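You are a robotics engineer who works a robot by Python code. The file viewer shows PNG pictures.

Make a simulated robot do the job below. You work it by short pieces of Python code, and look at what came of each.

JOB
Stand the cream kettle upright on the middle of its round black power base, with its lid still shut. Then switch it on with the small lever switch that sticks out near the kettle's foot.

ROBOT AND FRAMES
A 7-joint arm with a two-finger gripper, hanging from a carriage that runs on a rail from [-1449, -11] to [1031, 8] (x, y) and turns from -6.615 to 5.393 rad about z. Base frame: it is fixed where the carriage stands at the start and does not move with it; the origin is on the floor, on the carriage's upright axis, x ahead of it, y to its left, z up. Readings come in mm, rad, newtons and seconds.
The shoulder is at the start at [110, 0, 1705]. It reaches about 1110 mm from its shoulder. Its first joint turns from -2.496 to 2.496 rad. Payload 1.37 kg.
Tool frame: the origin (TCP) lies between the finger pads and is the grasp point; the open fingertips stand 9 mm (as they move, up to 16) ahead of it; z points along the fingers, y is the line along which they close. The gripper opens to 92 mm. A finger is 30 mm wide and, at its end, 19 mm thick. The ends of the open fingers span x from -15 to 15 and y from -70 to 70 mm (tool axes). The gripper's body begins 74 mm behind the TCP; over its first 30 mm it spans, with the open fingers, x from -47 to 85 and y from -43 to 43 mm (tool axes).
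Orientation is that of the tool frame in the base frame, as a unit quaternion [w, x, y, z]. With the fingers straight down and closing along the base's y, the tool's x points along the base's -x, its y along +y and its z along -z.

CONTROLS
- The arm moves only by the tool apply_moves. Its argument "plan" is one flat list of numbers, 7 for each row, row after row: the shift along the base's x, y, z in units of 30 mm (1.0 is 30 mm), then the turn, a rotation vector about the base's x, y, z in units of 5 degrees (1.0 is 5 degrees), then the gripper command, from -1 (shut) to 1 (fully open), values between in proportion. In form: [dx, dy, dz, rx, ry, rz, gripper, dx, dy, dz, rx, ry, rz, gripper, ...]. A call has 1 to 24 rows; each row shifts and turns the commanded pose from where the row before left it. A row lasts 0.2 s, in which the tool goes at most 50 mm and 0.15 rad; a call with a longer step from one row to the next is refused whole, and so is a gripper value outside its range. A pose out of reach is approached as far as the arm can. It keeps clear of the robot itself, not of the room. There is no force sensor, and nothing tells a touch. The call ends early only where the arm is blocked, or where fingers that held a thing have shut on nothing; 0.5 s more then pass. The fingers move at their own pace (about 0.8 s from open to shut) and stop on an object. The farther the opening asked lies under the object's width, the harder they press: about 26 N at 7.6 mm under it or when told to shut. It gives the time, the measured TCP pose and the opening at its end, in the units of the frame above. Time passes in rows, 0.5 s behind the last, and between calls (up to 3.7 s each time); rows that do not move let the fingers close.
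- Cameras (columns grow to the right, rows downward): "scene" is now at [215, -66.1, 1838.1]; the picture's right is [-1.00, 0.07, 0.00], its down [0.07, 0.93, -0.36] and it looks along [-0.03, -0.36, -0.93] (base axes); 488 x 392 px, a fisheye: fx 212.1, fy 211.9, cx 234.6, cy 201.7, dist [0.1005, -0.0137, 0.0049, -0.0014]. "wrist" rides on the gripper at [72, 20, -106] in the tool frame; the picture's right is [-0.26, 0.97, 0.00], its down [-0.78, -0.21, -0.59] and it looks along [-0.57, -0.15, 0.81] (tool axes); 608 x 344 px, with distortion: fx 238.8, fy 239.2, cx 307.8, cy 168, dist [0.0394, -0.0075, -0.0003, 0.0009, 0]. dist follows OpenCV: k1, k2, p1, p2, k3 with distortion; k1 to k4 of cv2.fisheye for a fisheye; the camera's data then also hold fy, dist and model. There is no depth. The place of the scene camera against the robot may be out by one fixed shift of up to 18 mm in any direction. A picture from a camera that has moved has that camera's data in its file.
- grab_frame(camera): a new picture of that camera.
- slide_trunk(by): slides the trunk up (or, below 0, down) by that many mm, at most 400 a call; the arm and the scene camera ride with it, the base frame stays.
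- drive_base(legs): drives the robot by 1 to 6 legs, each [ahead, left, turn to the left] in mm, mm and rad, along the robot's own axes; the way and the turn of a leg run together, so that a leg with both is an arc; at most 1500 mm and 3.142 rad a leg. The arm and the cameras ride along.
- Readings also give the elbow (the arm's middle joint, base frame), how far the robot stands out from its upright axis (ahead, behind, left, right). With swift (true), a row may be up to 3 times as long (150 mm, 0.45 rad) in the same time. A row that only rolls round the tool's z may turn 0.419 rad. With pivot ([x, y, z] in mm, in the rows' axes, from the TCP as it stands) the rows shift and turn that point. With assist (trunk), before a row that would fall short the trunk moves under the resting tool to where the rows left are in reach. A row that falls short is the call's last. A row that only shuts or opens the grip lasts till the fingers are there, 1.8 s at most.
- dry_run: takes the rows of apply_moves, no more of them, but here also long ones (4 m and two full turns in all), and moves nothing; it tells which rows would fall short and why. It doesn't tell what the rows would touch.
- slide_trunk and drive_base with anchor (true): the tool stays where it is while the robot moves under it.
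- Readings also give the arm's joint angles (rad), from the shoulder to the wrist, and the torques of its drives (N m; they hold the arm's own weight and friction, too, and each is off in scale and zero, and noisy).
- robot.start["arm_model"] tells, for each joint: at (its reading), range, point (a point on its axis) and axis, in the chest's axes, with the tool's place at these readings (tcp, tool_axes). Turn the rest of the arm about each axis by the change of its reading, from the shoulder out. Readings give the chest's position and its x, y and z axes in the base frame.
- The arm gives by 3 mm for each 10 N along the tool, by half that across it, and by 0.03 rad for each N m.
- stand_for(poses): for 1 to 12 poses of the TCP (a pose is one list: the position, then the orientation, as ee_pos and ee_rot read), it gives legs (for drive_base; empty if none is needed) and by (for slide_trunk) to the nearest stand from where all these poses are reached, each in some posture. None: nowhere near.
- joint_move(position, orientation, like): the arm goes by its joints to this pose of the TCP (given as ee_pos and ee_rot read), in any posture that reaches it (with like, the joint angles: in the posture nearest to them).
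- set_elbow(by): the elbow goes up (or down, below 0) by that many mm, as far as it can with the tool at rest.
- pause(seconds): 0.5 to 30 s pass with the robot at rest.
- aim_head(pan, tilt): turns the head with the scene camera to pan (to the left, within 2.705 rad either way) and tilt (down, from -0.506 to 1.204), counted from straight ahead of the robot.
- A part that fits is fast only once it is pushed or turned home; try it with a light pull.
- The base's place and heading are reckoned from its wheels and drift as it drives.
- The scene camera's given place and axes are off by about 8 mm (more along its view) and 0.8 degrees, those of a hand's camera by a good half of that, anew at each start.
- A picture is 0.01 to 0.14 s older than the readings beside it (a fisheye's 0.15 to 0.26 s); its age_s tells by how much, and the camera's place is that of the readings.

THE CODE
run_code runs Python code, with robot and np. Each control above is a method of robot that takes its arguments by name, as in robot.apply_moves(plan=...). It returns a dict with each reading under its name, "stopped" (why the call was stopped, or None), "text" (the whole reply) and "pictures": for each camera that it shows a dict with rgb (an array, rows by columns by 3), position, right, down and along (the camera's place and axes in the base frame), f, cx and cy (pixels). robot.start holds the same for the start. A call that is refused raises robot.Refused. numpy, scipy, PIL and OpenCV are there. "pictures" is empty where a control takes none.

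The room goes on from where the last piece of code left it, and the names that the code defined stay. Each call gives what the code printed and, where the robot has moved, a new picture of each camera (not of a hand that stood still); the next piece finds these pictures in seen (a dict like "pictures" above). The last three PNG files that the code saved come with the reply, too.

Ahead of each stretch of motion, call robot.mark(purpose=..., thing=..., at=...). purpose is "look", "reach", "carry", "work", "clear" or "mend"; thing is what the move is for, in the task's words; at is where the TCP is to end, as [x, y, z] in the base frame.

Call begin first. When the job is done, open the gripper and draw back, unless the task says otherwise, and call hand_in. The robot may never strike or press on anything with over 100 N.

Request:
begin()

```text
The code runs in /workdir/runs/start0.
t: 0.0
ee_pos: [797.9, -33.3, 1297.3]
ee_rot: [0.001, 0.0, 1.0, 0.0]
opening: 91.5
joint angles: [0.634, 0.606, -0.4, -0.042, 0.176, -0.527, 0.152]
joint torques: [0.23, 19.03, 3.75, 4.1, 0.23, -0.11, -0.08]
elbow: [577.2, -67.2, 1599.5]
trunk travel left (down, up): [-536.0, 45.0]
robot x, y, heading: [0.5, -0.2, -0.0]
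stands out: [857.0, 140.0, 108.0, 186.0]
chest position: [0.3, 0.2, 1618.5]
chest axes: [[1.0, 0.0, 0.0], [0.0, 1.0, 0.0], [0.0, 0.0, 1.0]]
head pan, tilt: [-1.646, 1.201]
at 0 s; pictures: scene, wrist
```

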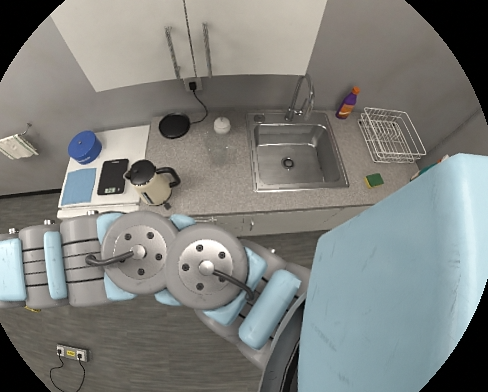

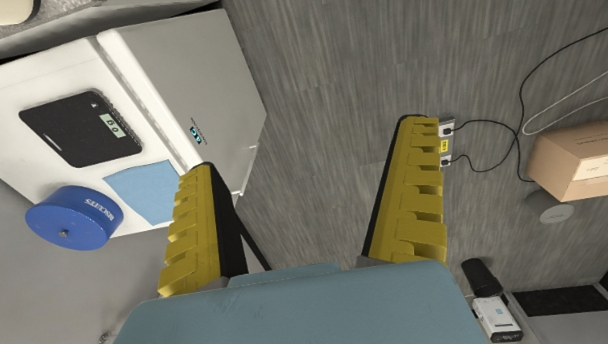

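```python
from PIL import Image
import cv2
s=robot.start
for k,v in s.items():
    if k not in('pictures','text'): print(k,v)
for c,p in s['pictures'].items():
    print(c,{k:v for k,v in p.items() if k!='rgb'})
def crop(p,box,sc,name):
    im=Image.fromarray(np.asarray(p['rgb']).astype('uint8')).crop(box)
    im=im.resize((im.width*sc,im.height*sc),Image.BICUBIC); im.save(name)
crop(s['pictures']['scene'],(100,90,250,230),7,'a.png')
crop(s['pictures']['scene'],(0,0,488,392),3,'b.png')
```

```text
stopped None
t 0.0
ee_pos [797.9, -33.3, 1297.3]
ee_rot [0.001, 0.0, 1.0, 0.0]
opening 91.5
joint angles [0.634, 0.606, -0.4, -0.042, 0.176, -0.527, 0.152]
joint torques [0.23, 19.03, 3.75, 4.1, 0.23, -0.11, -0.08]
elbow [577.2, -67.2, 1599.5]
trunk travel left (down, up) [-536.0, 45.0]
robot x, y, heading [0.5, -0.2, -0.0]
stands out [857.0, 140.0, 108.0, 186.0]
chest position [0.3, 0.2, 1618.5]
chest axes [[1.0, 0.0, 0.0], [0.0, 1.0, 0.0], [0.0, 0.0, 1.0]]
head pan, tilt [-1.646, 1.201]
arm_model {'at': [0.63321, 0.60598, -0.39985, -0.04154, 0.17645, -0.52622, 0.15254], 'range': [[-2.46091, 2.46091], [-0.41888, 0.64577], [-0.62832, 0.62832], [-0.29671, 0.64577], [-2.86234, 2.86234], [-0.68068, 0.68068], [-3.00197, 3.00197]], 'point': [[110.0, 0.0, 85.0], [192.8, -60.7, -80.0], [310.9, -114.5, -47.9], [577.7, -68.5, -17.9], [645.1, -58.1, -17.3], [797.7, -34.7, -109.5], [797.7, -34.7, -169.5]], 'axis': [[0.0, 0.0, -1.0], [-1.775, -2.4185, 0.0], [0.3948, -0.2897, -1.9391], [0.5925, -3.893, 0.7023], [0.9884, 0.1519, 0.0083], [0.4557, -2.9652, -0.0001], [0.0002, 0.0001, -1.0]], 'slides': [False, False, False, False, False, False, False], 'tcp': [797.7, -34.6, -322.5], 'tool_axes': [[-1.0, 0.0, -0.0002], [0.0, 1.0, 0.0001], [0.0002, 0.0001, -1.0]]}
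scene {'position': array([ 215. ,  -66.1, 1838.1]), 'right': array([-0.9972,  0.075 ,  0.    ]), 'down': array([ 0.0699,  0.9294, -0.3624]), 'along': array([-0.0272, -0.3613, -0.932 ]), 'f': 212.1, 'cx': 234.6, 'cy': 201.7, 'fy': 211.9, 'dist': array([ 0.1005, -0.0137,  0.0049, -0.0014]), 'model': 'fisheye', 'age_s': 0.211}
wrist {'position': array([ 727.1,  -14.6, 1404.1]), 'right': array([2.617e-01, 9.652e-01, 4.000e-04]), 'down': array([ 0.7796, -0.2116,  0.5894]), 'along': array([ 0.569 , -0.154 , -0.8078]), 'f': 238.8, 'cx': 307.8, 'cy': 168.0, 'fy': 239.2, 'dist': array([ 0.0394, -0.0075, -0.0003,  0.0009,  0.    ]), 'model': 'radial', 'age_s': 0.039}
at 0 s; pictures: a.png, b.png
```

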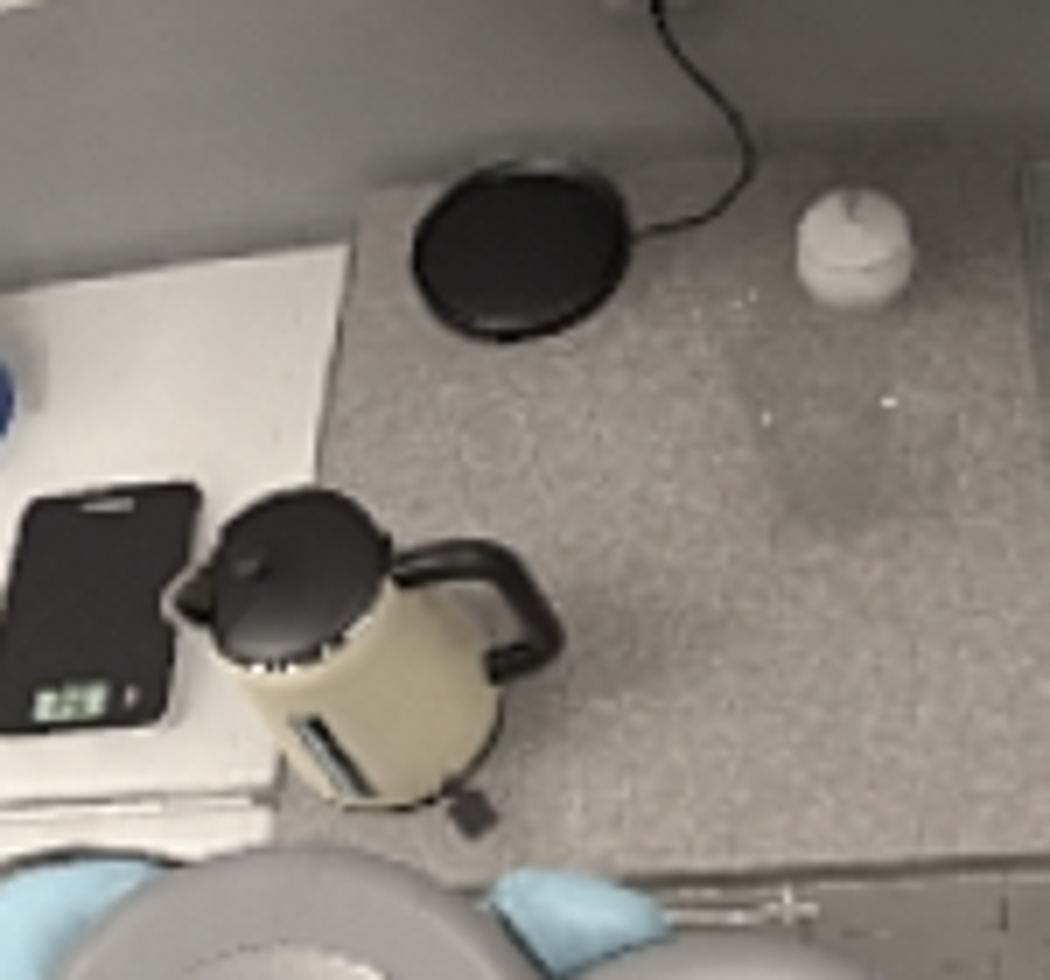

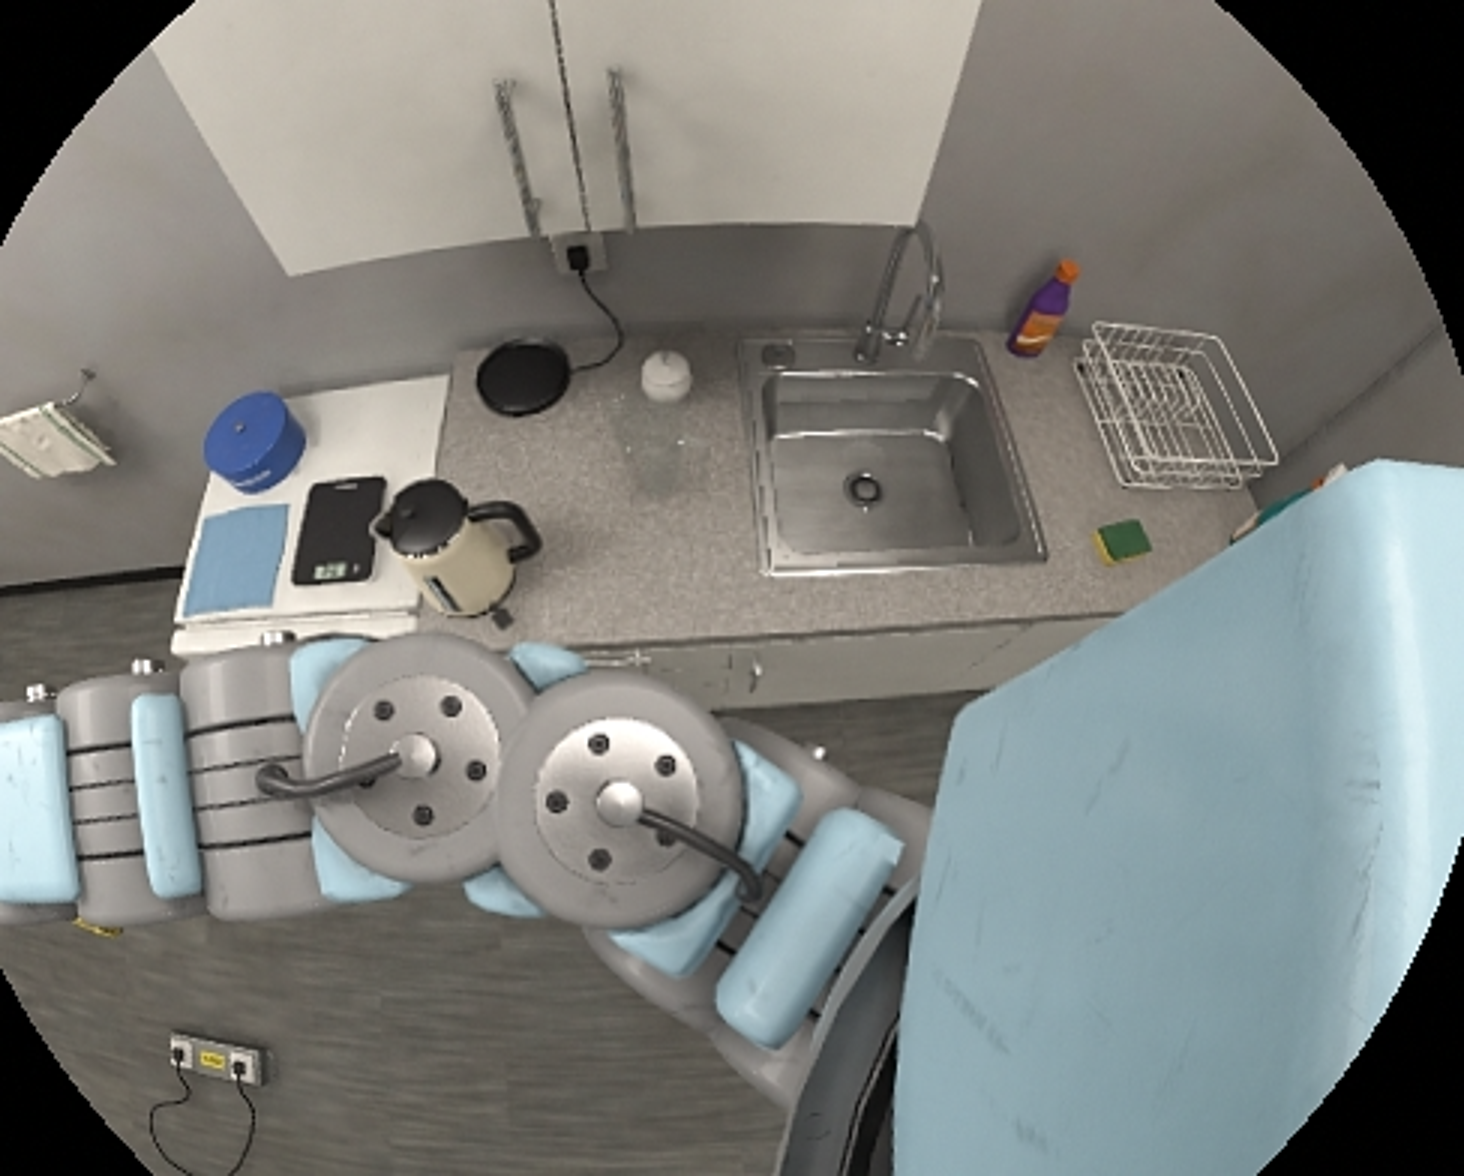

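```python
from scipy.spatial.transform import Rotation as Rot
from scipy.optimize import least_squares
def K(p): return np.array([[p['f'],0,p['cx']],[0,p['fy'],p['cy']],[0,0,1.]])
def RC(p): return np.array([p['right'],p['down'],p['along']],float)
def ray(p,uv):
    a=np.array(uv,float).reshape(-1,1,2)
    if p['model']=='fisheye': n=cv2.fisheye.undistortPoints(a,K(p),np.array(p['dist'],float))
    else: n=cv2.undistortPoints(a,K(p),np.array(p['dist'],float))
    n=n.reshape(-1,2); d=np.c_[n,np.ones(len(n))]@RC(p); d/=np.linalg.norm(d,axis=1)[:,None]
    return d if len(d)>1 else d[0]
def proj(p,X):
    X=np.array(X,float).reshape(-1,3); c=(X-p['position'])@RC(p).T
    if p['model']=='fisheye': uv,_=cv2.fisheye.projectPoints(c.reshape(-1,1,3),np.zeros(3),np.zeros(3),K(p),np.array(p['dist'],float))
    else: uv,_=cv2.projectPoints(c.reshape(-1,1,3),np.zeros(3),np.zeros(3),K(p),np.array(p['dist'],float))
    return uv.reshape(-1,2)
def onz(p,uv,z):
    d=ray(p,uv); o=np.array(p['position'])
    if d.ndim==1: return o+d*(z-o[2])/d[2]
    return o+d*((z-o[2])/d[:,2])[:,None]
def tri(*obs):
    A=np.zeros((3,3));b=np.zeros(3)
    for p,uv in obs:
        d=ray(p,uv);M=np.eye(3)-np.outer(d,d);A+=M;b+=M@p['position']
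    X=np.linalg.solve(A,b)
    return X.round(1),[float(np.linalg.norm(proj(p,X)[0]-uv).round(1)) for p,uv in obs]
def avg(cam,n=6):
    L=[robot.grab_frame(camera=cam)['pictures'][cam] for i in range(n)]
    p=dict(L[-1]); p['rgb']=np.mean([l['rgb'] for l in L],0); return p
def crop(p,box,sc,name,pts=None,gam=1.0,grid=0):
    from PIL import ImageDraw
    a=(np.asarray(p['rgb'],float)/255)**gam*255
    im=Image.fromarray(a.clip(0,255).astype('uint8')).crop(box)
    im=im.resize((im.width*sc,im.height*sc),Image.BICUBIC)
    d=ImageDraw.Draw(im)
    if grid:
        for u in range((box[0]//grid+1)*grid,box[2],grid):
            x=(u-box[0]+.5)*sc; d.line([x,0,x,8],fill=(255,255,0)); d.text((x+2,8),str(u),fill=(255,255,0))
            for v in range((box[1]//grid+1)*grid,box[3],grid):
                y=(v-box[1]+.5)*sc; d.ellipse([x-1,y-1,x+1,y+1],fill=(0,255,255))
        for v in range((box[1]//grid+1)*grid,box[3],grid):
            y=(v-box[1]+.5)*sc; d.line([0,y,8,y],fill=(255,255,0)); d.text((10,y-5),str(v),fill=(255,255,0))
    if pts is not None:
        for u,v in pts:
            x=(u-box[0]+.5)*sc;y=(v-box[1]+.5)*sc; d.ellipse([x-1.5,y-1.5,x+1.5,y+1.5],fill=(255,0,0))
    im.save(name)
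S0=avg('scene');W0=avg('wrist')
crop(S0,(50,100,200,230),8,'a.png',grid=10,gam=.8)
crop(W0,(0,0,300,260),4,'b.png',grid=20)
crop(S0,(160,60,260,180),8,'c.png',grid=10)
```

```text
at 0 s; pictures: a.png, b.png, c.png
```

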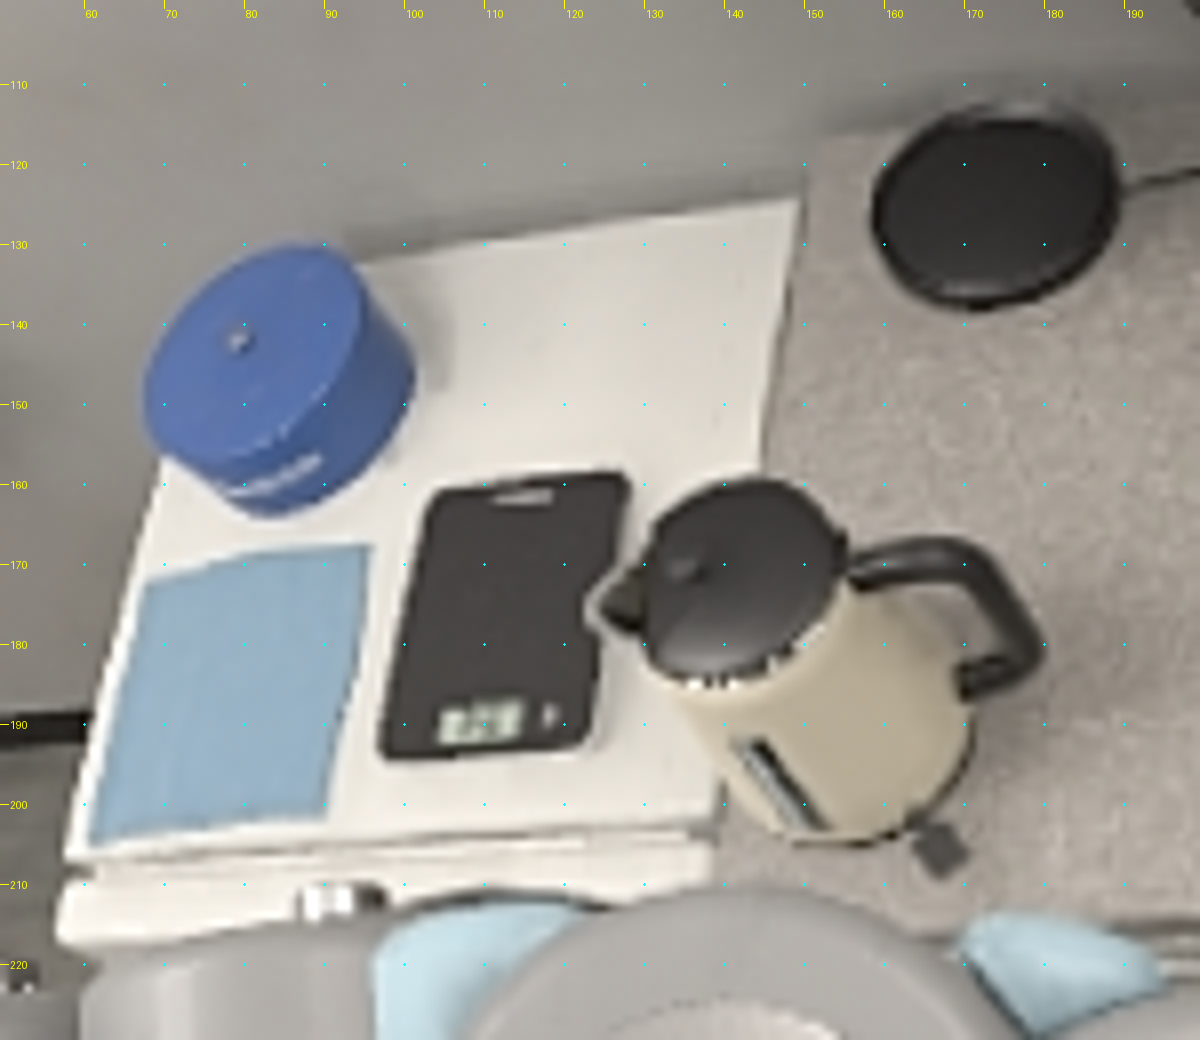

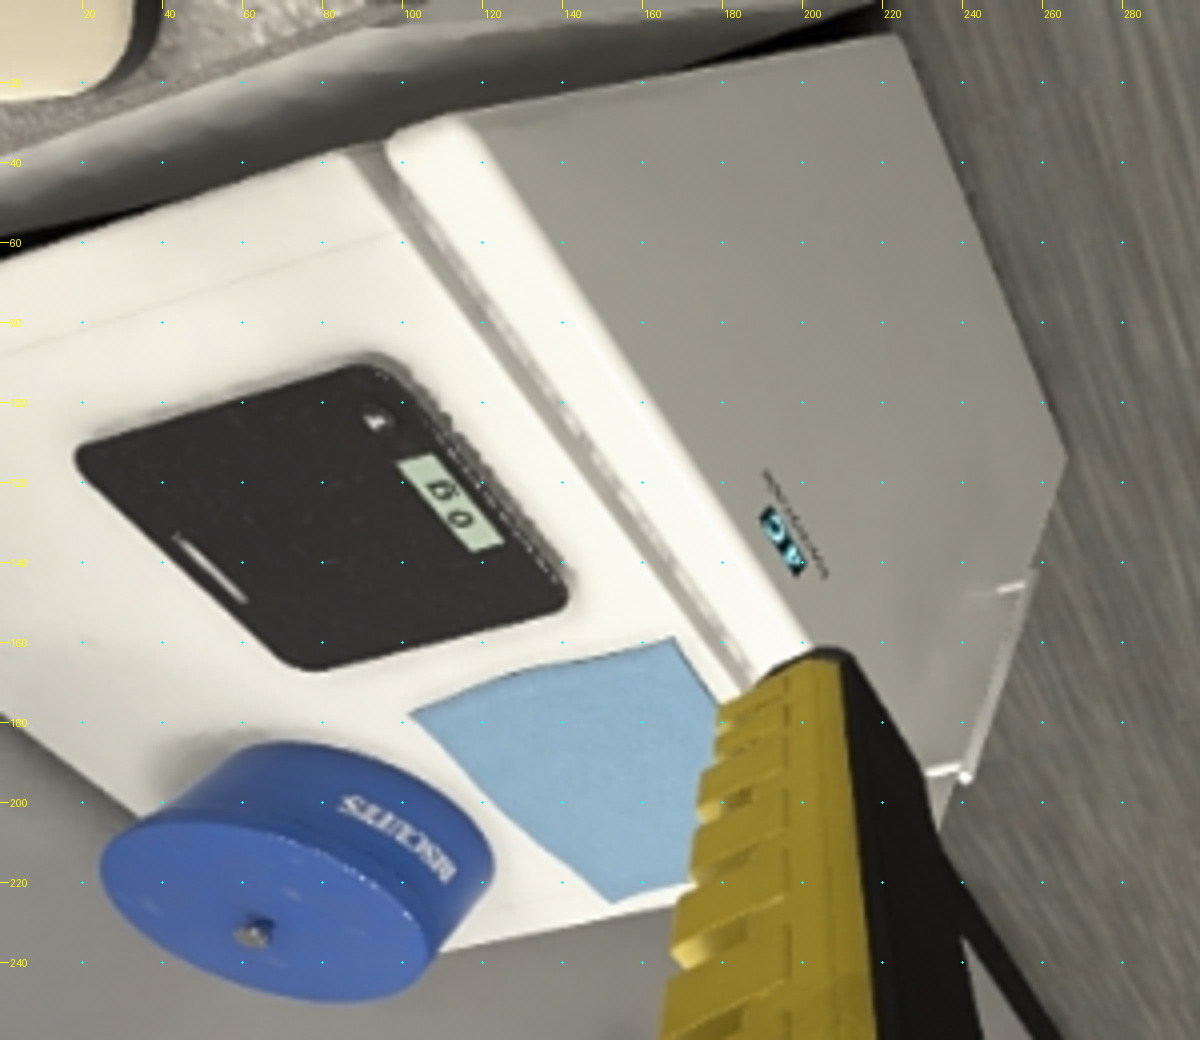

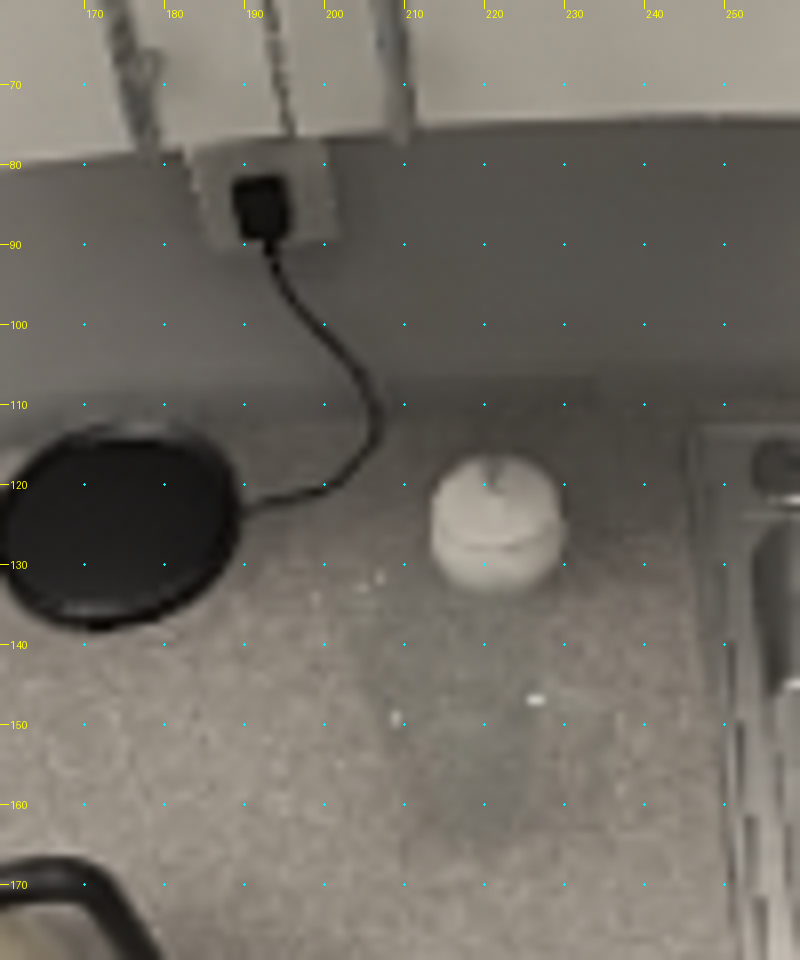

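```python
pairs=[((79.3,142),(62.7,232.5)),((95.8,167.6),(101.5,178)),((90,201),(168,159)),((67.8,172.3),(152.7,225)),((109.5,189.7),(112,125.5)),((118.2,189),(93.5,104.5)),((115,161.6),(52,141.5))]
for a,b in pairs: print(tri((S0,a),(W0,b)))
for z in (860,900,920):
    print(z)
    for n,uv in dict(base=(173.8,125.5),baseL=(158,126),baseR=(189.3,124),lever=(167,205.7),backcorner=(151,116),front=(200,214),back=(230,111),jug=(219,158),sugar=(221.5,128),kfoot=(155,205),kfoot2=(171.5,190)).items(): print('  ',n,onz(S0,uv,z).round())
    print(onz(W0,[(0,40),(60,18),(100,6),(39,2),(30,17)],z).round())
```

```text
(array([1112.4, -884. ,  925.7]), [1.3, 3.0])
(array([1012. , -739.4,  830.7]), [1.2, 2.6])
(array([1007.8, -518. ,  824.4]), [1.8, 3.7])
(array([1252.7, -748.3,  812. ]), [1.0, 1.9])
(array([ 868.7, -565.3,  852. ]), [1.5, 3.4])
(array([ 811.2, -562.6,  856.1]), [1.5, 3.5])
(array([ 870.8, -754.4,  843.9]), [1.4, 3.2])
860
   base [ 519. -972.  860.]
   baseL [ 621. -982.  860.]
   baseR [ 423. -971.  860.]
   lever [ 527. -449.  860.]
   backcorner [  680. -1078.   860.]
   front [ 359. -394.  860.]
   back [  169. -1056.   860.]
   jug [ 252. -706.  860.]
   sugar [ 229. -919.  860.]
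   kfoot [ 592. -458.  860.]
   kfoot2 [ 507. -535.  860.]
[[ 652. -622.  860.]
 [ 651. -478.  860.]
 [ 653. -392.  860.]
 [ 622. -494.  860.]
 [ 636. -530.  860.]]
900
   base [ 507. -935.  900.]
   baseL [ 605. -945.  900.]
   baseR [ 414. -934.  900.]
   lever [ 514. -434.  900.]
   backcorner [  661. -1037.   900.]
   front [ 353. -380.  900.]
   back [  171. -1015.   900.]
   jug [ 250. -680.  900.]
   sugar [ 228. -884.  900.]
   kfoot [ 576. -442.  900.]
   kfoot2 [ 495. -515.  900.]
[[ 657. -577.  900.]
 [ 656. -444.  900.]
 [ 659. -364.  900.]
 [ 629. -458.  900.]
 [ 643. -493.  900.]]
920
   base [ 501. -916.  920.]
   baseL [ 596. -926.  920.]
   baseR [ 410. -916.  920.]
   lever [ 508. -426.  920.]
   backcorner [  652. -1016.   920.]
   front [ 351. -374.  920.]
   back [ 172. -995.  920.]
   jug [ 250. -667.  920.]
   sugar [ 228. -866.  920.]
   kfoot [ 568. -434.  920.]
   kfoot2 [ 489. -506.  920.]
[[ 660. -555.  920.]
 [ 659. -427.  920.]
 [ 661. -351.  920.]
 [ 633. -441.  920.]
 [ 646. -474.  920.]]
at 0 s; pictures: none, as the robot has not moved
```

```python
crop(W0,(140,90,480,320),3,'a.png',grid=20,gam=.6)
def Rq(q): return Rot.from_quat([q[1],q[2],q[3],q[0]])
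def qR(R): q=R.as_quat(); return [float(q[3]),float(q[0]),float(q[1]),float(q[2])]
R0=Rq(s['ee_rot']);P0=np.array(s['ee_pos'])
pts=[[x,y,z] for x in(-15,15) for y in(-46,46) for z in range(-70,11,10)]
crop(W0,(140,90,480,320),3,'a.png',grid=20,gam=.6,pts=proj(W0,R0.apply(pts)+P0))
crop(S0,(115,150,190,220),14,'b.png',grid=5,gam=.7)
for z in(1060,1080,1100,1120):
    print(z,onz(S0,[(142,172),(129,175),(155,169),(124,176),(168,169),(135,170)],z).round().tolist())
for z in(950,970,990): print(z,onz(S0,[(177,181.5),(170,184.5)],z).round().tolist())
for uv in[(96,91),(195,76.5),(305,74),(178,79),(210,77)]:
    d=ray(S0,uv)
    print([ (S0['position']+d*(y-S0['position'][1])/d[1]).round().tolist() for y in(-650,-700,-750)])
```

```text
1060 [[588.0, -538.0, 1060.0], [649.0, -530.0, 1060.0], [528.0, -547.0, 1060.0], [674.0, -527.0, 1060.0], [468.0, -541.0, 1060.0], [623.0, -552.0, 1060.0]]
1080 [[578.0, -526.0, 1080.0], [638.0, -518.0, 1080.0], [519.0, -534.0, 1080.0], [662.0, -515.0, 1080.0], [461.0, -528.0, 1080.0], [613.0, -540.0, 1080.0]]
1100 [[568.0, -514.0, 1100.0], [627.0, -506.0, 1100.0], [511.0, -522.0, 1100.0], [650.0, -503.0, 1100.0], [455.0, -516.0, 1100.0], [602.0, -527.0, 1100.0]]
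1120 [[559.0, -502.0, 1120.0], [616.0, -494.0, 1120.0], [503.0, -510.0, 1120.0], [639.0, -492.0, 1120.0], [448.0, -504.0, 1120.0], [592.0, -515.0, 1120.0]]
950 [[455.0, -534.0, 950.0], [489.0, -521.0, 950.0]]
970 [[449.0, -523.0, 970.0], [483.0, -511.0, 970.0]]
990 [[444.0, -513.0, 990.0], [476.0, -500.0, 990.0]]
[[630.0, -650.0, 1430.0], [666.0, -700.0, 1395.0], [701.0, -750.0, 1360.0]]
[[294.0, -650.0, 1424.0], [301.0, -700.0, 1389.0], [307.0, -750.0, 1353.0]]
[[-56.0, -650.0, 1424.0], [-79.0, -700.0, 1388.0], [-103.0, -750.0, 1353.0]]
[[348.0, -650.0, 1421.0], [359.0, -700.0, 1386.0], [371.0, -750.0, 1350.0]]
[[248.0, -650.0, 1417.0], [251.0, -700.0, 1381.0], [253.0, -750.0, 1345.0]]
at 0 s; pictures: a.png, b.png
```

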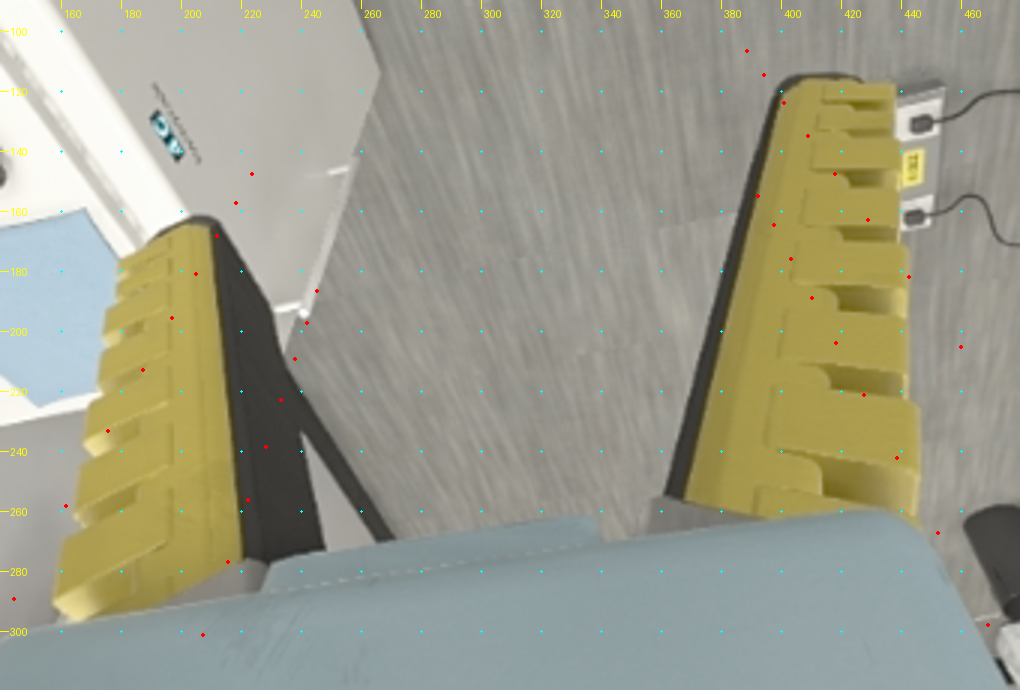

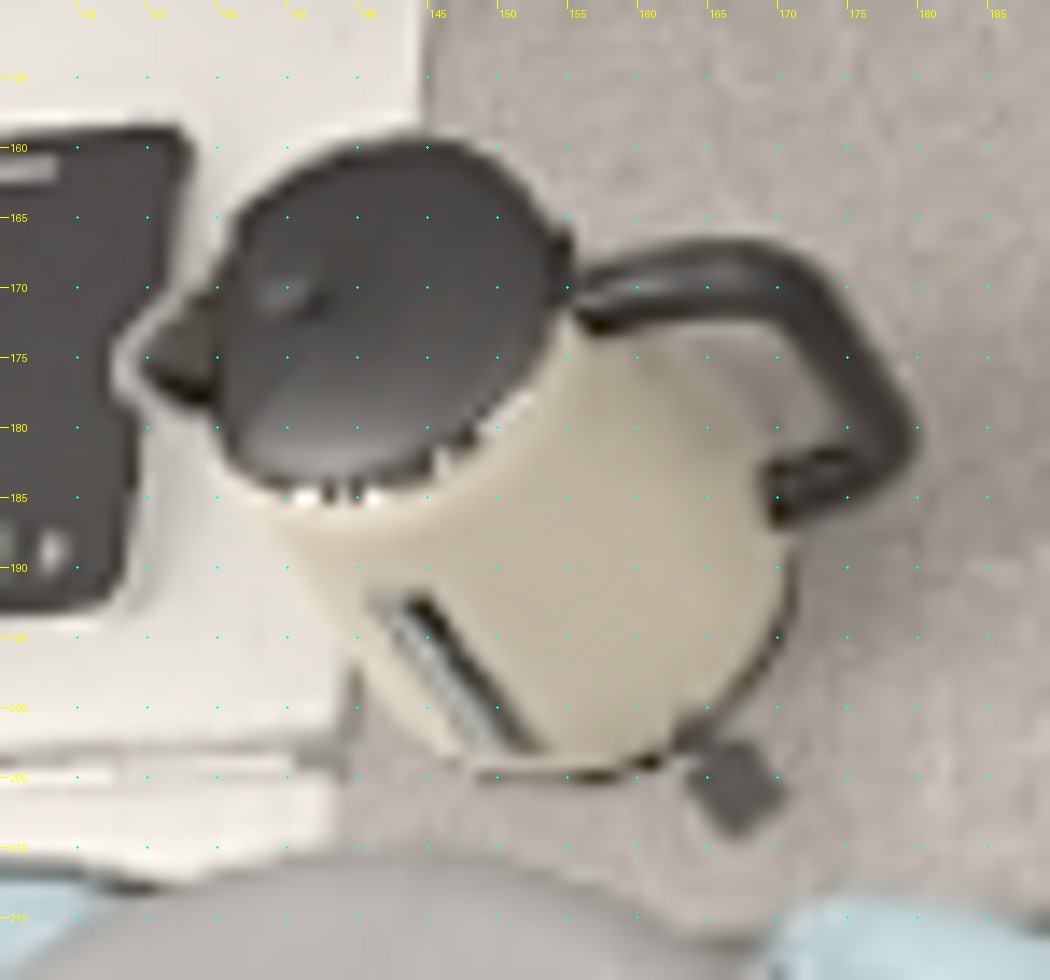

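```python
def ori(az,pitch,roll=0):
    a,p=np.radians([az,pitch])
    z=np.array([np.cos(a)*np.cos(p),np.sin(a)*np.cos(p),-np.sin(p)])
    x=np.array([np.cos(a)*np.sin(p),np.sin(a)*np.sin(p),np.cos(p)])
    return Rot.from_matrix(np.c_[x,np.cross(z,x),z])*Rot.from_euler('z',roll,degrees=True)
def pose(P,R): return [float(v) for v in P]+qR(R)
for pit in(0,10,20,30):
    PS=dict(pre=pose((437,-400,1080),ori(276,pit)),g=pose((451,-529,1040),ori(276,pit)),lift=pose((451,-529,1100),ori(276,pit)),
     pl=pose((404,-878,1060),ori(241,pit)),pl2=pose((404,-878,1100),ori(241,pit)),press=pose((514,-825,950),ori(266,45)))
    r=robot.stand_for(poses=list(PS.values())); print(pit,r['text'])
    for k,v in PS.items(): print('   ',k,robot.stand_for(poses=[v])['text'].replace('\n',' | '))
```

```text
0 legs: [[592.3, 4.7, 0.0], [0.0, 0.0, -0.524]]
by: -300.0
    pre legs: [] | by: 0.0
    g legs: [] | by: -200.0
    lift legs: [] | by: -100.0
    pl legs: [[292.3, 2.3, 0.0]] | by: -500.0
    pl2 legs: [[230.9, 1.8, 0.0]] | by: -500.0
    press legs: [[217.3, 1.7, 0.0]] | by: -500.0
10 legs: [[667.3, 5.3, 0.0], [0.0, 0.0, -0.524]]
by: -400.0
    pre legs: [] | by: 0.0
    g legs: [] | by: -100.0
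    lift legs: [] | by: -100.0
    pl legs: [[292.3, 2.3, 0.0]] | by: -500.0
    pl2 legs: [[152.9, 1.2, 0.0], [0.0, 0.0, -0.262]] | by: -500.0
    press legs: [[217.3, 1.7, 0.0]] | by: -500.0
20 legs: [[667.3, 5.3, 0.0], [0.0, 0.0, -0.524]]
by: -400.0
    pre legs: [] | by: 0.0
    g legs: [] | by: -100.0
    lift legs: [] | by: 0.0
    pl legs: [[292.3, 2.3, 0.0]] | by: -500.0
    pl2 legs: [[217.3, 1.7, 0.0], [0.0, 0.0, -0.262]] | by: -400.0
    press legs: [[217.3, 1.7, 0.0]] | by: -500.0
30 legs: [[70.3, 0.6, 0.0], [0.0, 0.0, -1.047]]
by: -500.0
    pre legs: [] | by: 0.0
    g legs: [] | by: -100.0
    lift legs: [] | by: 0.0
    pl legs: [[217.3, 1.7, 0.0], [0.0, 0.0, -0.262]] | by: -500.0
    pl2 legs: [[230.9, 1.8, 0.0], [0.0, 0.0, -0.262]] | by: -400.0
    press legs: [[217.3, 1.7, 0.0]] | by: -500.0
at 0 s; pictures: scene, wrist
```

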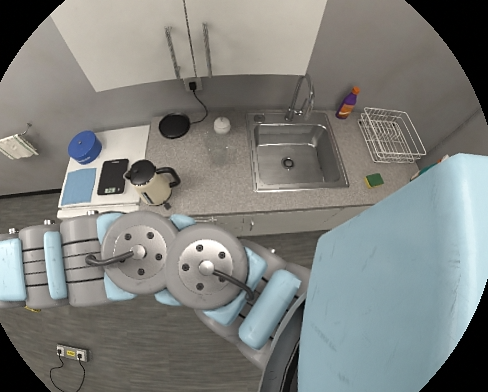

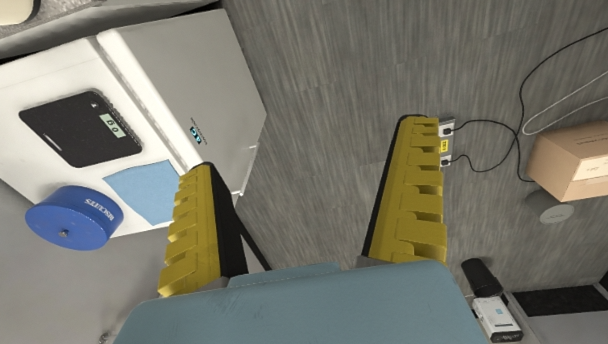

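```python
AM=s['arm_model'];LIM=np.array(AM['range']);q0=np.array(AM['at'])
def rx(a):c,n=np.cos(a),np.sin(a);return np.array([[1,0,0],[0,c,-n],[0,n,c]])
def ry(a):c,n=np.cos(a),np.sin(a);return np.array([[c,0,n],[0,1,0],[-n,0,c]])
def rz(a):c,n=np.cos(a),np.sin(a);return np.array([[c,-n,0],[n,c,0],[0,0,1]])
def fk(q,st=(0,0,1618.5)):
    L=68.2;R=rz(st[1]);p=np.array([st[0],0,st[2]])+R@[110,0,0];P=[p]
    R=R@rz(-q[0])
    def go(l):
        nonlocal p; p=p-R[:,2]*l;P.append(p)
    for i in range(3): R=R@ry(-q[1]);go(L)
    for i in range(2): R=R@rx(-q[2]);go(L)
    for i in range(4): R=R@ry(-q[3]);go(L)
    R=R@rz(-q[4]);go(60.8)
    for i in range(3): R=R@ry(-q[5]);go(L if i<2 else 213)
    R=R@rz(-q[6])@np.diag([-1,1,-1])
    return p,R,np.array(P)
print(fk(q0,(0,0,0)))
def ik(P,R,st,qi,w=3):
    mid=LIM.mean(1);h=(LIM[:,1]-LIM[:,0])/2;Rm=R.as_matrix()
    def f(q):
        p,r,_=fk(q,st);return np.r_[p-P,200*Rot.from_matrix(r@Rm.T).as_rotvec(),w*((q-mid)/h)**3]
    r=least_squares(f,np.clip(qi,LIM[:,0]+1e-3,LIM[:,1]-1e-3),bounds=(LIM[:,0],LIM[:,1]),max_nfev=60)
    return r.x,np.linalg.norm(r.fun[:6]),np.abs((r.x-mid)/h).max()
pit=15
WP=[((437,-400,1080),ori(276,pit)),((451,-529,1040),ori(276,pit)),((451,-529,1100),ori(276,pit)),((404,-878,1100),ori(241,pit)),((404,-878,1060),ori(241,pit)),((514,-825,950),ori(266,40))]
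import time;t=time.time()
res=[]
for bx in(100,250,400,550,700):
  for hd in(0,-.8,-1.57):
    for cz in(1150,1250,1350):
      best=None
      for qi in([1.5+hd,.3,0,0,1.5,.2,1.5],[1.5+hd,.3,0,0,-1.5,.2,-1.5],[1.5+hd,.3,0,0,1.5,-.2,1.5],[1.5+hd,.3,0,0,-1.5,-.2,-1.5]):
        q=np.array(qi);E=[];M=[];Q=[]
        for P,R in WP:
            q,e,m=ik(np.array(P),R,(bx,hd,cz),q);E.append(e);M.append(m);Q.append(q)
            if e>5:break
        if max(E)<5: res.append((max(M),bx,hd,cz,np.round(M,2),np.round(Q,2)))
  if time.time()-t>50: print('cut',bx);break
res.sort(key=lambda r:r[0])
for r in res[:12]: print(r[:5])
for r in res[:2]: print(r[5])
```

```text
(array([ 797.71005169,  -34.70797559, -322.80766626]), array([[-9.99999991e-01,  9.01917003e-05, -1.03859775e-04],
       [ 9.01836521e-05,  9.99999993e-01,  7.74937298e-05],
       [ 1.03866764e-04,  7.74843626e-05, -9.99999992e-01]]), array([[ 110.        ,    0.        ,    0.        ],
       [ 141.31382435,  -22.98568551,  -56.05660235],
       [ 192.79026421,  -60.7715926 ,  -80.00741368],
       [ 246.09797417,  -99.90173022,  -63.32327781],
       [ 310.91067089, -114.54332935,  -47.95519666],
       [ 377.0034251 , -102.38651365,  -36.32765724],
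       [ 443.59770013,  -90.65017484,  -27.45630534],
       [ 510.57859931,  -79.3545619 ,  -21.35644692],
       [ 577.83055893,  -68.51916342,  -18.03860619],
       [ 645.2375476 ,  -58.16267397,  -17.50850751],
       [ 705.33058149,  -48.92990918,  -17.03592687],
       [ 763.88088453,  -39.93097015,  -50.83120925],
       [ 797.73217382,  -34.72448175, -109.80766804],
       [ 797.71005169,  -34.70797559, -322.80766626]]))
(np.float64(0.9710297948611615), 700, -0.8, 1250, array([0.89, 0.81, 0.83, 0.97, 0.96, 0.82]))
(np.float64(0.9710298089937738), 700, -0.8, 1250, array([0.89, 0.81, 0.83, 0.97, 0.96, 0.82]))
(np.float64(0.9727732862261901), 100, -1.57, 1350, array([0.97, 0.86, 0.92, 0.59, 0.58, 0.75]))
(np.float64(0.9727734952563144), 100, -1.57, 1350, array([0.97, 0.86, 0.92, 0.59, 0.58, 0.75]))
(np.float64(0.9730447638286834), 100, -1.57, 1350, array([0.97, 0.83, 0.89, 0.64, 0.62, 0.76]))
(np.float64(0.9730450220468259), 100, -1.57, 1350, array([0.97, 0.83, 0.89, 0.64, 0.62, 0.76]))
(np.float64(0.9773152869381362), 700, -0.8, 1250, array([0.91, 0.93, 0.98, 0.95, 0.97, 0.98]))
(np.float64(0.9781536236381673), 700, -0.8, 1250, array([0.91, 0.93, 0.98, 0.95, 0.97, 0.98]))
(np.float64(0.9999999999773723), 700, -0.8, 1150, array([0.89, 0.82, 0.8 , 1.  , 0.99, 0.83]))
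(np.float64(0.9999999999785989), 700, -0.8, 1150, array([0.89, 0.82, 0.8 , 1.  , 0.99, 0.83]))
(np.float64(0.9999999999998016), 700, -0.8, 1350, array([0.87, 0.73, 0.78, 0.91, 0.85, 1.  ]))
(np.float64(0.9999999999998046), 700, -0.8, 1350, array([0.87, 0.73, 0.78, 0.91, 0.85, 1.  ]))
[[ 2.19  0.16  0.39  0.59 -1.12  0.42 -0.4 ]
 [ 1.79  0.14  0.38  0.56 -1.48  0.38 -0.35]
 [ 1.81  0.19  0.39  0.56 -1.45  0.41 -0.21]
 [ 0.57  0.37  0.46  0.2  -2.78  0.25  0.04]
 [ 0.53  0.36  0.48  0.18 -2.74  0.21  0.04]
 [ 0.76  0.29  0.41  0.3  -2.34  0.43 -0.2 ]]
[[ 2.19  0.16  0.39  0.59 -1.12  0.42 -0.4 ]
 [ 1.79  0.14  0.38  0.56 -1.48  0.38 -0.35]
 [ 1.81  0.19  0.39  0.56 -1.45  0.41 -0.21]
 [ 0.57  0.37  0.46  0.2  -2.78  0.25  0.04]
 [ 0.53  0.36  0.48  0.18 -2.74  0.21  0.04]
 [ 0.76  0.29  0.41  0.3  -2.34  0.43 -0.2 ]]
at 0 s; pictures: none, as the robot has not moved
```

```python
mid=LIM.mean(1);hh=(LIM[:,1]-LIM[:,0])/2
def optstand(WP,st0,Q0):
    Rs=[R.as_matrix() for P,R in WP];n=len(WP)
    def f(v):
        st=(v[0]*500,v[1],v[2]*500);Q=v[3:].reshape(-1,7);o=[]
        for (P,_),Rm,q in zip(WP,Rs,Q):
            p,r,_=fk(q,st);E=r@Rm.T
            o+=[p-P,100*(E-np.eye(3)).ravel(),10*((q-mid)/hh)**5]
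        o.append(1.0*(np.diff(Q,axis=0)*[1,3,2,4,1,3,1]).ravel())
        return np.concatenate(o)
    lo=np.r_[-2,-3.2,1100/500,np.tile(LIM[:,0],n)];hi=np.r_[2,1,1650/500,np.tile(LIM[:,1],n)]
    r=least_squares(f,np.clip(np.r_[st0[0]/500,st0[1],st0[2]/500,np.ravel(Q0)],lo+1e-3,hi-1e-3),bounds=(lo,hi),max_nfev=80)
    v=r.x;return (v[0]*500,v[1],v[2]*500),v[3:].reshape(-1,7),r.cost
np.set_printoptions(suppress=True,linewidth=160)
for i in(0,2,4):
    r=res[i];st,Q,c=optstand(WP,r[1:4],r[5]);print(np.round(st,2),c);print(Q.round(2),np.abs((Q-mid)/hh).max(1).round(2))
    for j in(0,1,4): print(fk(Q[j],st)[2][[0,4,8,10,12,13]].round().tolist())
```

```text
[ 829.28   -1.71 1511.92] 6.086612852058976
[[ 1.08  0.03  0.37  0.43 -1.16  0.43 -1.28]
 [ 0.74  0.05  0.3   0.38 -1.34  0.35 -1.29]
 [ 0.77  0.05  0.35  0.43 -1.33  0.35 -1.09]
 [-0.18  0.32  0.32  0.06 -1.52  0.03 -1.29]
 [ 0.21  0.31  0.08  0.09 -1.58  0.   -1.46]
 [-0.29  0.31  0.39  0.02 -1.8   0.21 -1.2 ]] [0.64 0.52 0.56 0.53 0.55 0.63]
[[814.0, -109.0, 1512.0], [788.0, -93.0, 1244.0], [595.0, -25.0, 1114.0], [481.0, -80.0, 1140.0], [416.0, -195.0, 1135.0], [437.0, -400.0, 1080.0]]
[[814.0, -109.0, 1512.0], [780.0, -112.0, 1244.0], [583.0, -122.0, 1093.0], [482.0, -201.0, 1107.0], [430.0, -324.0, 1095.0], [451.0, -529.0, 1040.0]]
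[[814.0, -109.0, 1512.0], [751.0, -268.0, 1311.0], [628.0, -474.0, 1184.0], [568.0, -583.0, 1151.0], [504.0, -698.0, 1115.0], [404.0, -878.0, 1060.0]]
[ 476.68   -1.57 1640.51] 15.399308027379492
[[ 0.09 -0.29  0.38  0.53 -1.74 -0.08 -0.83]
 [-0.26 -0.18  0.26  0.45 -1.33 -0.09 -1.26]
 [-0.14 -0.2   0.38  0.51 -0.76 -0.12 -1.67]
 [-0.32  0.23  0.11  0.13 -1.44 -0.2  -1.33]
 [-0.19  0.29  0.04  0.01 -2.   -0.22 -0.8 ]
 [-0.61  0.27  0.25 -0.02 -1.57 -0.   -1.13]] [0.76 0.58 0.72 0.5  0.7  0.55]
[[476.0, -110.0, 1641.0], [465.0, 48.0, 1433.0], [354.0, 42.0, 1234.0], [390.0, -70.0, 1181.0], [416.0, -195.0, 1135.0], [437.0, -400.0, 1080.0]]
[[476.0, -110.0, 1641.0], [433.0, -15.0, 1393.0], [355.0, -84.0, 1178.0], [399.0, -198.0, 1135.0], [429.0, -324.0, 1095.0], [451.0, -529.0, 1040.0]]
[[476.0, -110.0, 1641.0], [504.0, -269.0, 1431.0], [523.0, -480.0, 1259.0], [532.0, -581.0, 1179.0], [503.0, -698.0, 1116.0], [404.0, -878.0, 1060.0]]
[ 296.77   -1.57 1593.37] 29.27566128657572
[[-1.1  -0.23 -0.37  0.57  1.33  0.19  1.37]
 [-0.55 -0.14 -0.11  0.49  1.95  0.14  1.03]
 [-0.66 -0.15 -0.09  0.55  2.19  0.21  0.8 ]
 [-0.36  0.27 -0.05  0.12  1.62  0.3   1.73]
 [-0.37  0.34 -0.04 -0.02  1.39  0.31  2.15]
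 [-0.01  0.32 -0.23 -0.03  1.56  0.18  1.68]] [0.84 0.68 0.81 0.57 0.72 0.56]
[[297.0, -110.0, 1593.0], [192.0, -29.0, 1364.0], [289.0, 30.0, 1175.0], [366.0, -71.0, 1160.0], [416.0, -195.0, 1134.0], [437.0, -400.0, 1080.0]]
[[297.0, -110.0, 1593.0], [260.0, -36.0, 1336.0], [333.0, -80.0, 1118.0], [391.0, -195.0, 1115.0], [430.0, -324.0, 1095.0], [451.0, -529.0, 1040.0]]
[[297.0, -110.0, 1593.0], [364.0, -278.0, 1404.0], [464.0, -484.0, 1255.0], [510.0, -578.0, 1180.0], [502.0, -697.0, 1117.0], [404.0, -877.0, 1061.0]]
at 0 s; pictures: none, as the robot has not moved
```

```python
from scipy.spatial.transform import Slerp
def interp(Pa,Ra,Pb,Rb,n):
    sl=Slerp([0,1],Rot.concatenate([Ra,Rb]));return [(np.array(Pa)*(1-t)+np.array(Pb)*t,sl(t)) for t in np.linspace(0,1,n+1)[1:]]
def ikl(P,R,st,qi,w=3):
    Rm=R.as_matrix();qi=np.clip(qi,LIM[:,0]+1e-3,LIM[:,1]-1e-3)
    def f(q):
        p,r,_=fk(q,st);return np.r_[p-P,150*(r@Rm.T-np.eye(3)).ravel(),w*((q-mid)/hh)**5,3*(q-qi)]
    r=least_squares(f,qi,bounds=(LIM[:,0],LIM[:,1]),max_nfev=40)
    return r.x,np.linalg.norm(r.fun[:12]),np.abs((r.x-mid)/hh).max()
def sim(seq,q=q0,verb=False):
    E=[];M=[]
    for P,R,st in seq:
        q,e,m=ikl(np.array(P),R,st,q);E.append(e);M.append(m)
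        if verb: print(np.round(P),np.round(st,2),q.round(2),round(e,1),fk(q,st)[2][[4,8,10]].round().tolist())
    return np.array(E),np.array(M)
def job(st):
    L=[]
    for a,b in zip(WP[:-1],WP[1:]): L+=[(P,R,st) for P,R in interp(*a,*b,3)]
    return L
for bx,hd,cz in[(150,-1.2,1618.5),(250,-1.3,1618.5),(350,-1.4,1618.5),(150,-1.2,1480),(250,-1.3,1480)]:
    st=(bx,hd,cz);s0=(0,0,1618.5)
    bp=[(bx*t,0,1618.5) for t in(.33,.66,1)]+[(bx,hd*t,1618.5) for t in(.33,.66,1)]+[st]
    A=[(P0,R0,b) for b in bp]+[(P,R,st) for P,R in interp(P0,R0,*WP[0],8)]+job(st)
    B=[(P,R,s0) for P,R in interp(P0,R0,*WP[0],8)]+[(*WP[0],b) for b in bp]+job(st)
    for n,q in(('A',A),('B',B)):
        E,M=sim(q);print(st,n,E.max().round(1),M.round(2))
```

```text
(150, -1.2, 1618.5) A 86.1 [0.97 1.   1.   1.   1.   1.   1.   1.   1.   1.   1.   1.   1.   1.   1.   1.   1.   1.   1.   1.   1.   1.   0.88 0.58 0.58 0.58 0.59 0.56 0.52 0.48]
(150, -1.2, 1618.5) B 114.2 [0.87 0.91 1.   1.   1.   1.   1.   1.   1.   1.   1.   1.   1.   1.   1.   1.   1.   1.   1.   1.   1.   1.   0.88 0.58 0.58 0.58 0.59 0.56 0.52 0.48]
(250, -1.3, 1618.5) A 125.0 [1.   1.   1.   1.   1.   1.   1.   1.   1.   1.   1.   1.   1.   1.   1.   1.   1.   1.   1.   1.   1.   1.   0.95 0.6  0.61 0.62 0.62 0.6  0.56 0.49]
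(250, -1.3, 1618.5) B 119.0 [0.87 0.91 1.   1.   1.   1.   1.   1.   1.   1.   1.   1.   1.   1.   1.   1.   1.   1.   1.   1.   1.   1.   0.95 0.6  0.61 0.62 0.62 0.6  0.56 0.49]
(350, -1.4, 1618.5) A 182.5 [1.   1.   1.   1.   1.   1.   1.   1.   1.   1.   1.   1.   1.   1.   1.   1.   1.   1.   1.   1.   1.   1.   1.   0.58 0.58 0.6  0.65 0.64 0.65 0.65]
(350, -1.4, 1618.5) B 121.6 [0.87 0.91 1.   1.   1.   1.   1.   1.   1.   1.   1.   1.   1.   1.   1.   1.   1.   1.   1.   1.   1.   1.   1.   0.58 0.58 0.6  0.65 0.64 0.65 0.65]
(150, -1.2, 1480) A 143.5 [0.97 1.   1.   1.   1.   1.   1.   1.   1.   1.   1.   1.   1.   1.   1.   1.   1.   1.   1.   1.   1.   1.   1.   0.71 0.66 0.61 0.57 0.62 0.64 0.65]
(150, -1.2, 1480) B 143.5 [0.87 0.91 1.   1.   1.   1.   1.   1.   1.   1.   1.   1.   1.   1.   1.   1.   1.   1.   1.   1.   1.   1.   1.   0.71 0.66 0.61 0.57 0.62 0.64 0.65]
(250, -1.3, 1480) A 182.4 [1.   1.   1.   1.   1.   1.   1.   1.   1.   1.   1.   1.   1.   1.   1.   1.   1.   1.   1.   1.   1.   1.   1.   0.79 0.76 0.74 0.71 0.78 0.79 0.76]
(250, -1.3, 1480) B 164.0 [0.87 0.91 1.   1.   1.   1.   1.   1.   1.   1.   1.   1.   1.   1.   1.   1.   1.   1.   1.   1.   1.   1.   1.   1.   1.   1.   1.   0.98 0.96 0.97]
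at 0 s; pictures: none, as the robot has not moved
```

```python
def rows(Pa,Ra,L,g):
    out=[];P=np.array(Pa,float);R=Ra
    for i,(p,r) in enumerate(L):
        gi=g[i] if hasattr(g,'__len__') else g
        out+=list((np.array(p)-P)/30)+list(np.degrees((r*R.inv()).as_rotvec())/5)+[gi];P=np.array(p,float);R=r
    return [float(v) for v in out]
r=robot.dry_run(plan=rows(P0,R0,interp(P0,R0,*WP[0],16)+interp(*WP[0],*WP[1],4),0));print(r['text'])
rng=np.random.default_rng(0)
def allik(P,R,st,n=25):
    out=[]
    for i in range(n):
        q,e,m=ik(np.array(P),R,st,mid+hh*rng.uniform(-.8,.8,7))
        if e<3 and not any(np.abs(q-o[0]).max()<.3 for o in out): out.append((q,m))
    return sorted(out,key=lambda o:o[1])
for st in[(0,0,1618.5),(0,0,1400),(200,0,1400),(200,-.6,1400)]:
    for j in(0,1):
        print(st,j)
        for q,m in allik(*WP[j],st)[:4]: print('   ',q.round(2),round(m,2))
```

```text
would fall short: row 7, 8, 9, 11, 13, 14, 15, 16 (row 7: joint 2, 3 at its end (1 is at the shoulder); short by 12.0 mm and 0.035 rad; another posture of the arm reaches the last pose; with assist the robot looks for a place from which the rows are in reach)
(0, 0, 1618.5) 0
    [ 0.78 -0.04 -0.28  0.41  1.37  0.23  1.33] 0.49
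    [ 0.54 -0.02 -0.12  0.42 -1.44 -0.31 -1.82] 0.61
(0, 0, 1618.5) 1
    [ 0.37  0.06  0.18  0.29 -1.02 -0.31 -1.52] 0.51
    [ 1.09  0.06 -0.22  0.28  1.24  0.19  1.6 ] 0.53
    [ 0.71  0.07 -0.02  0.3  -1.39 -0.25 -1.61] 0.54
    [0.63 0.07 0.03 0.3  1.84 0.27 1.54] 0.64
(0, 0, 1400) 0
    [ 0.44  0.02 -0.35  0.59  1.73  0.32  0.42] 0.88
    [ 0.38  0.01 -0.12  0.6  -1.18 -0.44 -2.59] 0.9
(0, 0, 1400) 1
    [ 0.92  0.06 -0.34  0.48  1.94  0.26  0.41] 0.68
    [ 0.56  0.06  0.19  0.5  -0.64 -0.44 -2.26] 0.75
(200, 0, 1400) 0
(200, 0, 1400) 1
    [ 1.2  -0.04 -0.46  0.61 -0.4  -0.26  2.55] 0.92
    [ 1.15 -0.05  0.35  0.62 -0.17 -0.4  -2.29] 0.94
    [ 1.17 -0.04 -0.27  0.61  2.73  0.29 -0.22] 0.95
(200, -0.6, 1400) 0
(200, -0.6, 1400) 1
    [ 0.35 -0.09 -0.05  0.65 -0.58 -0.35 -2.79] 1.0
    [ 0.32 -0.08 -0.36  0.65 -0.63 -0.27  2.97] 1.0
    [ 0.33 -0.09 -0.2   0.65  2.51  0.31  0.1 ] 1.0
at 0 s; pictures: scene, wrist
```

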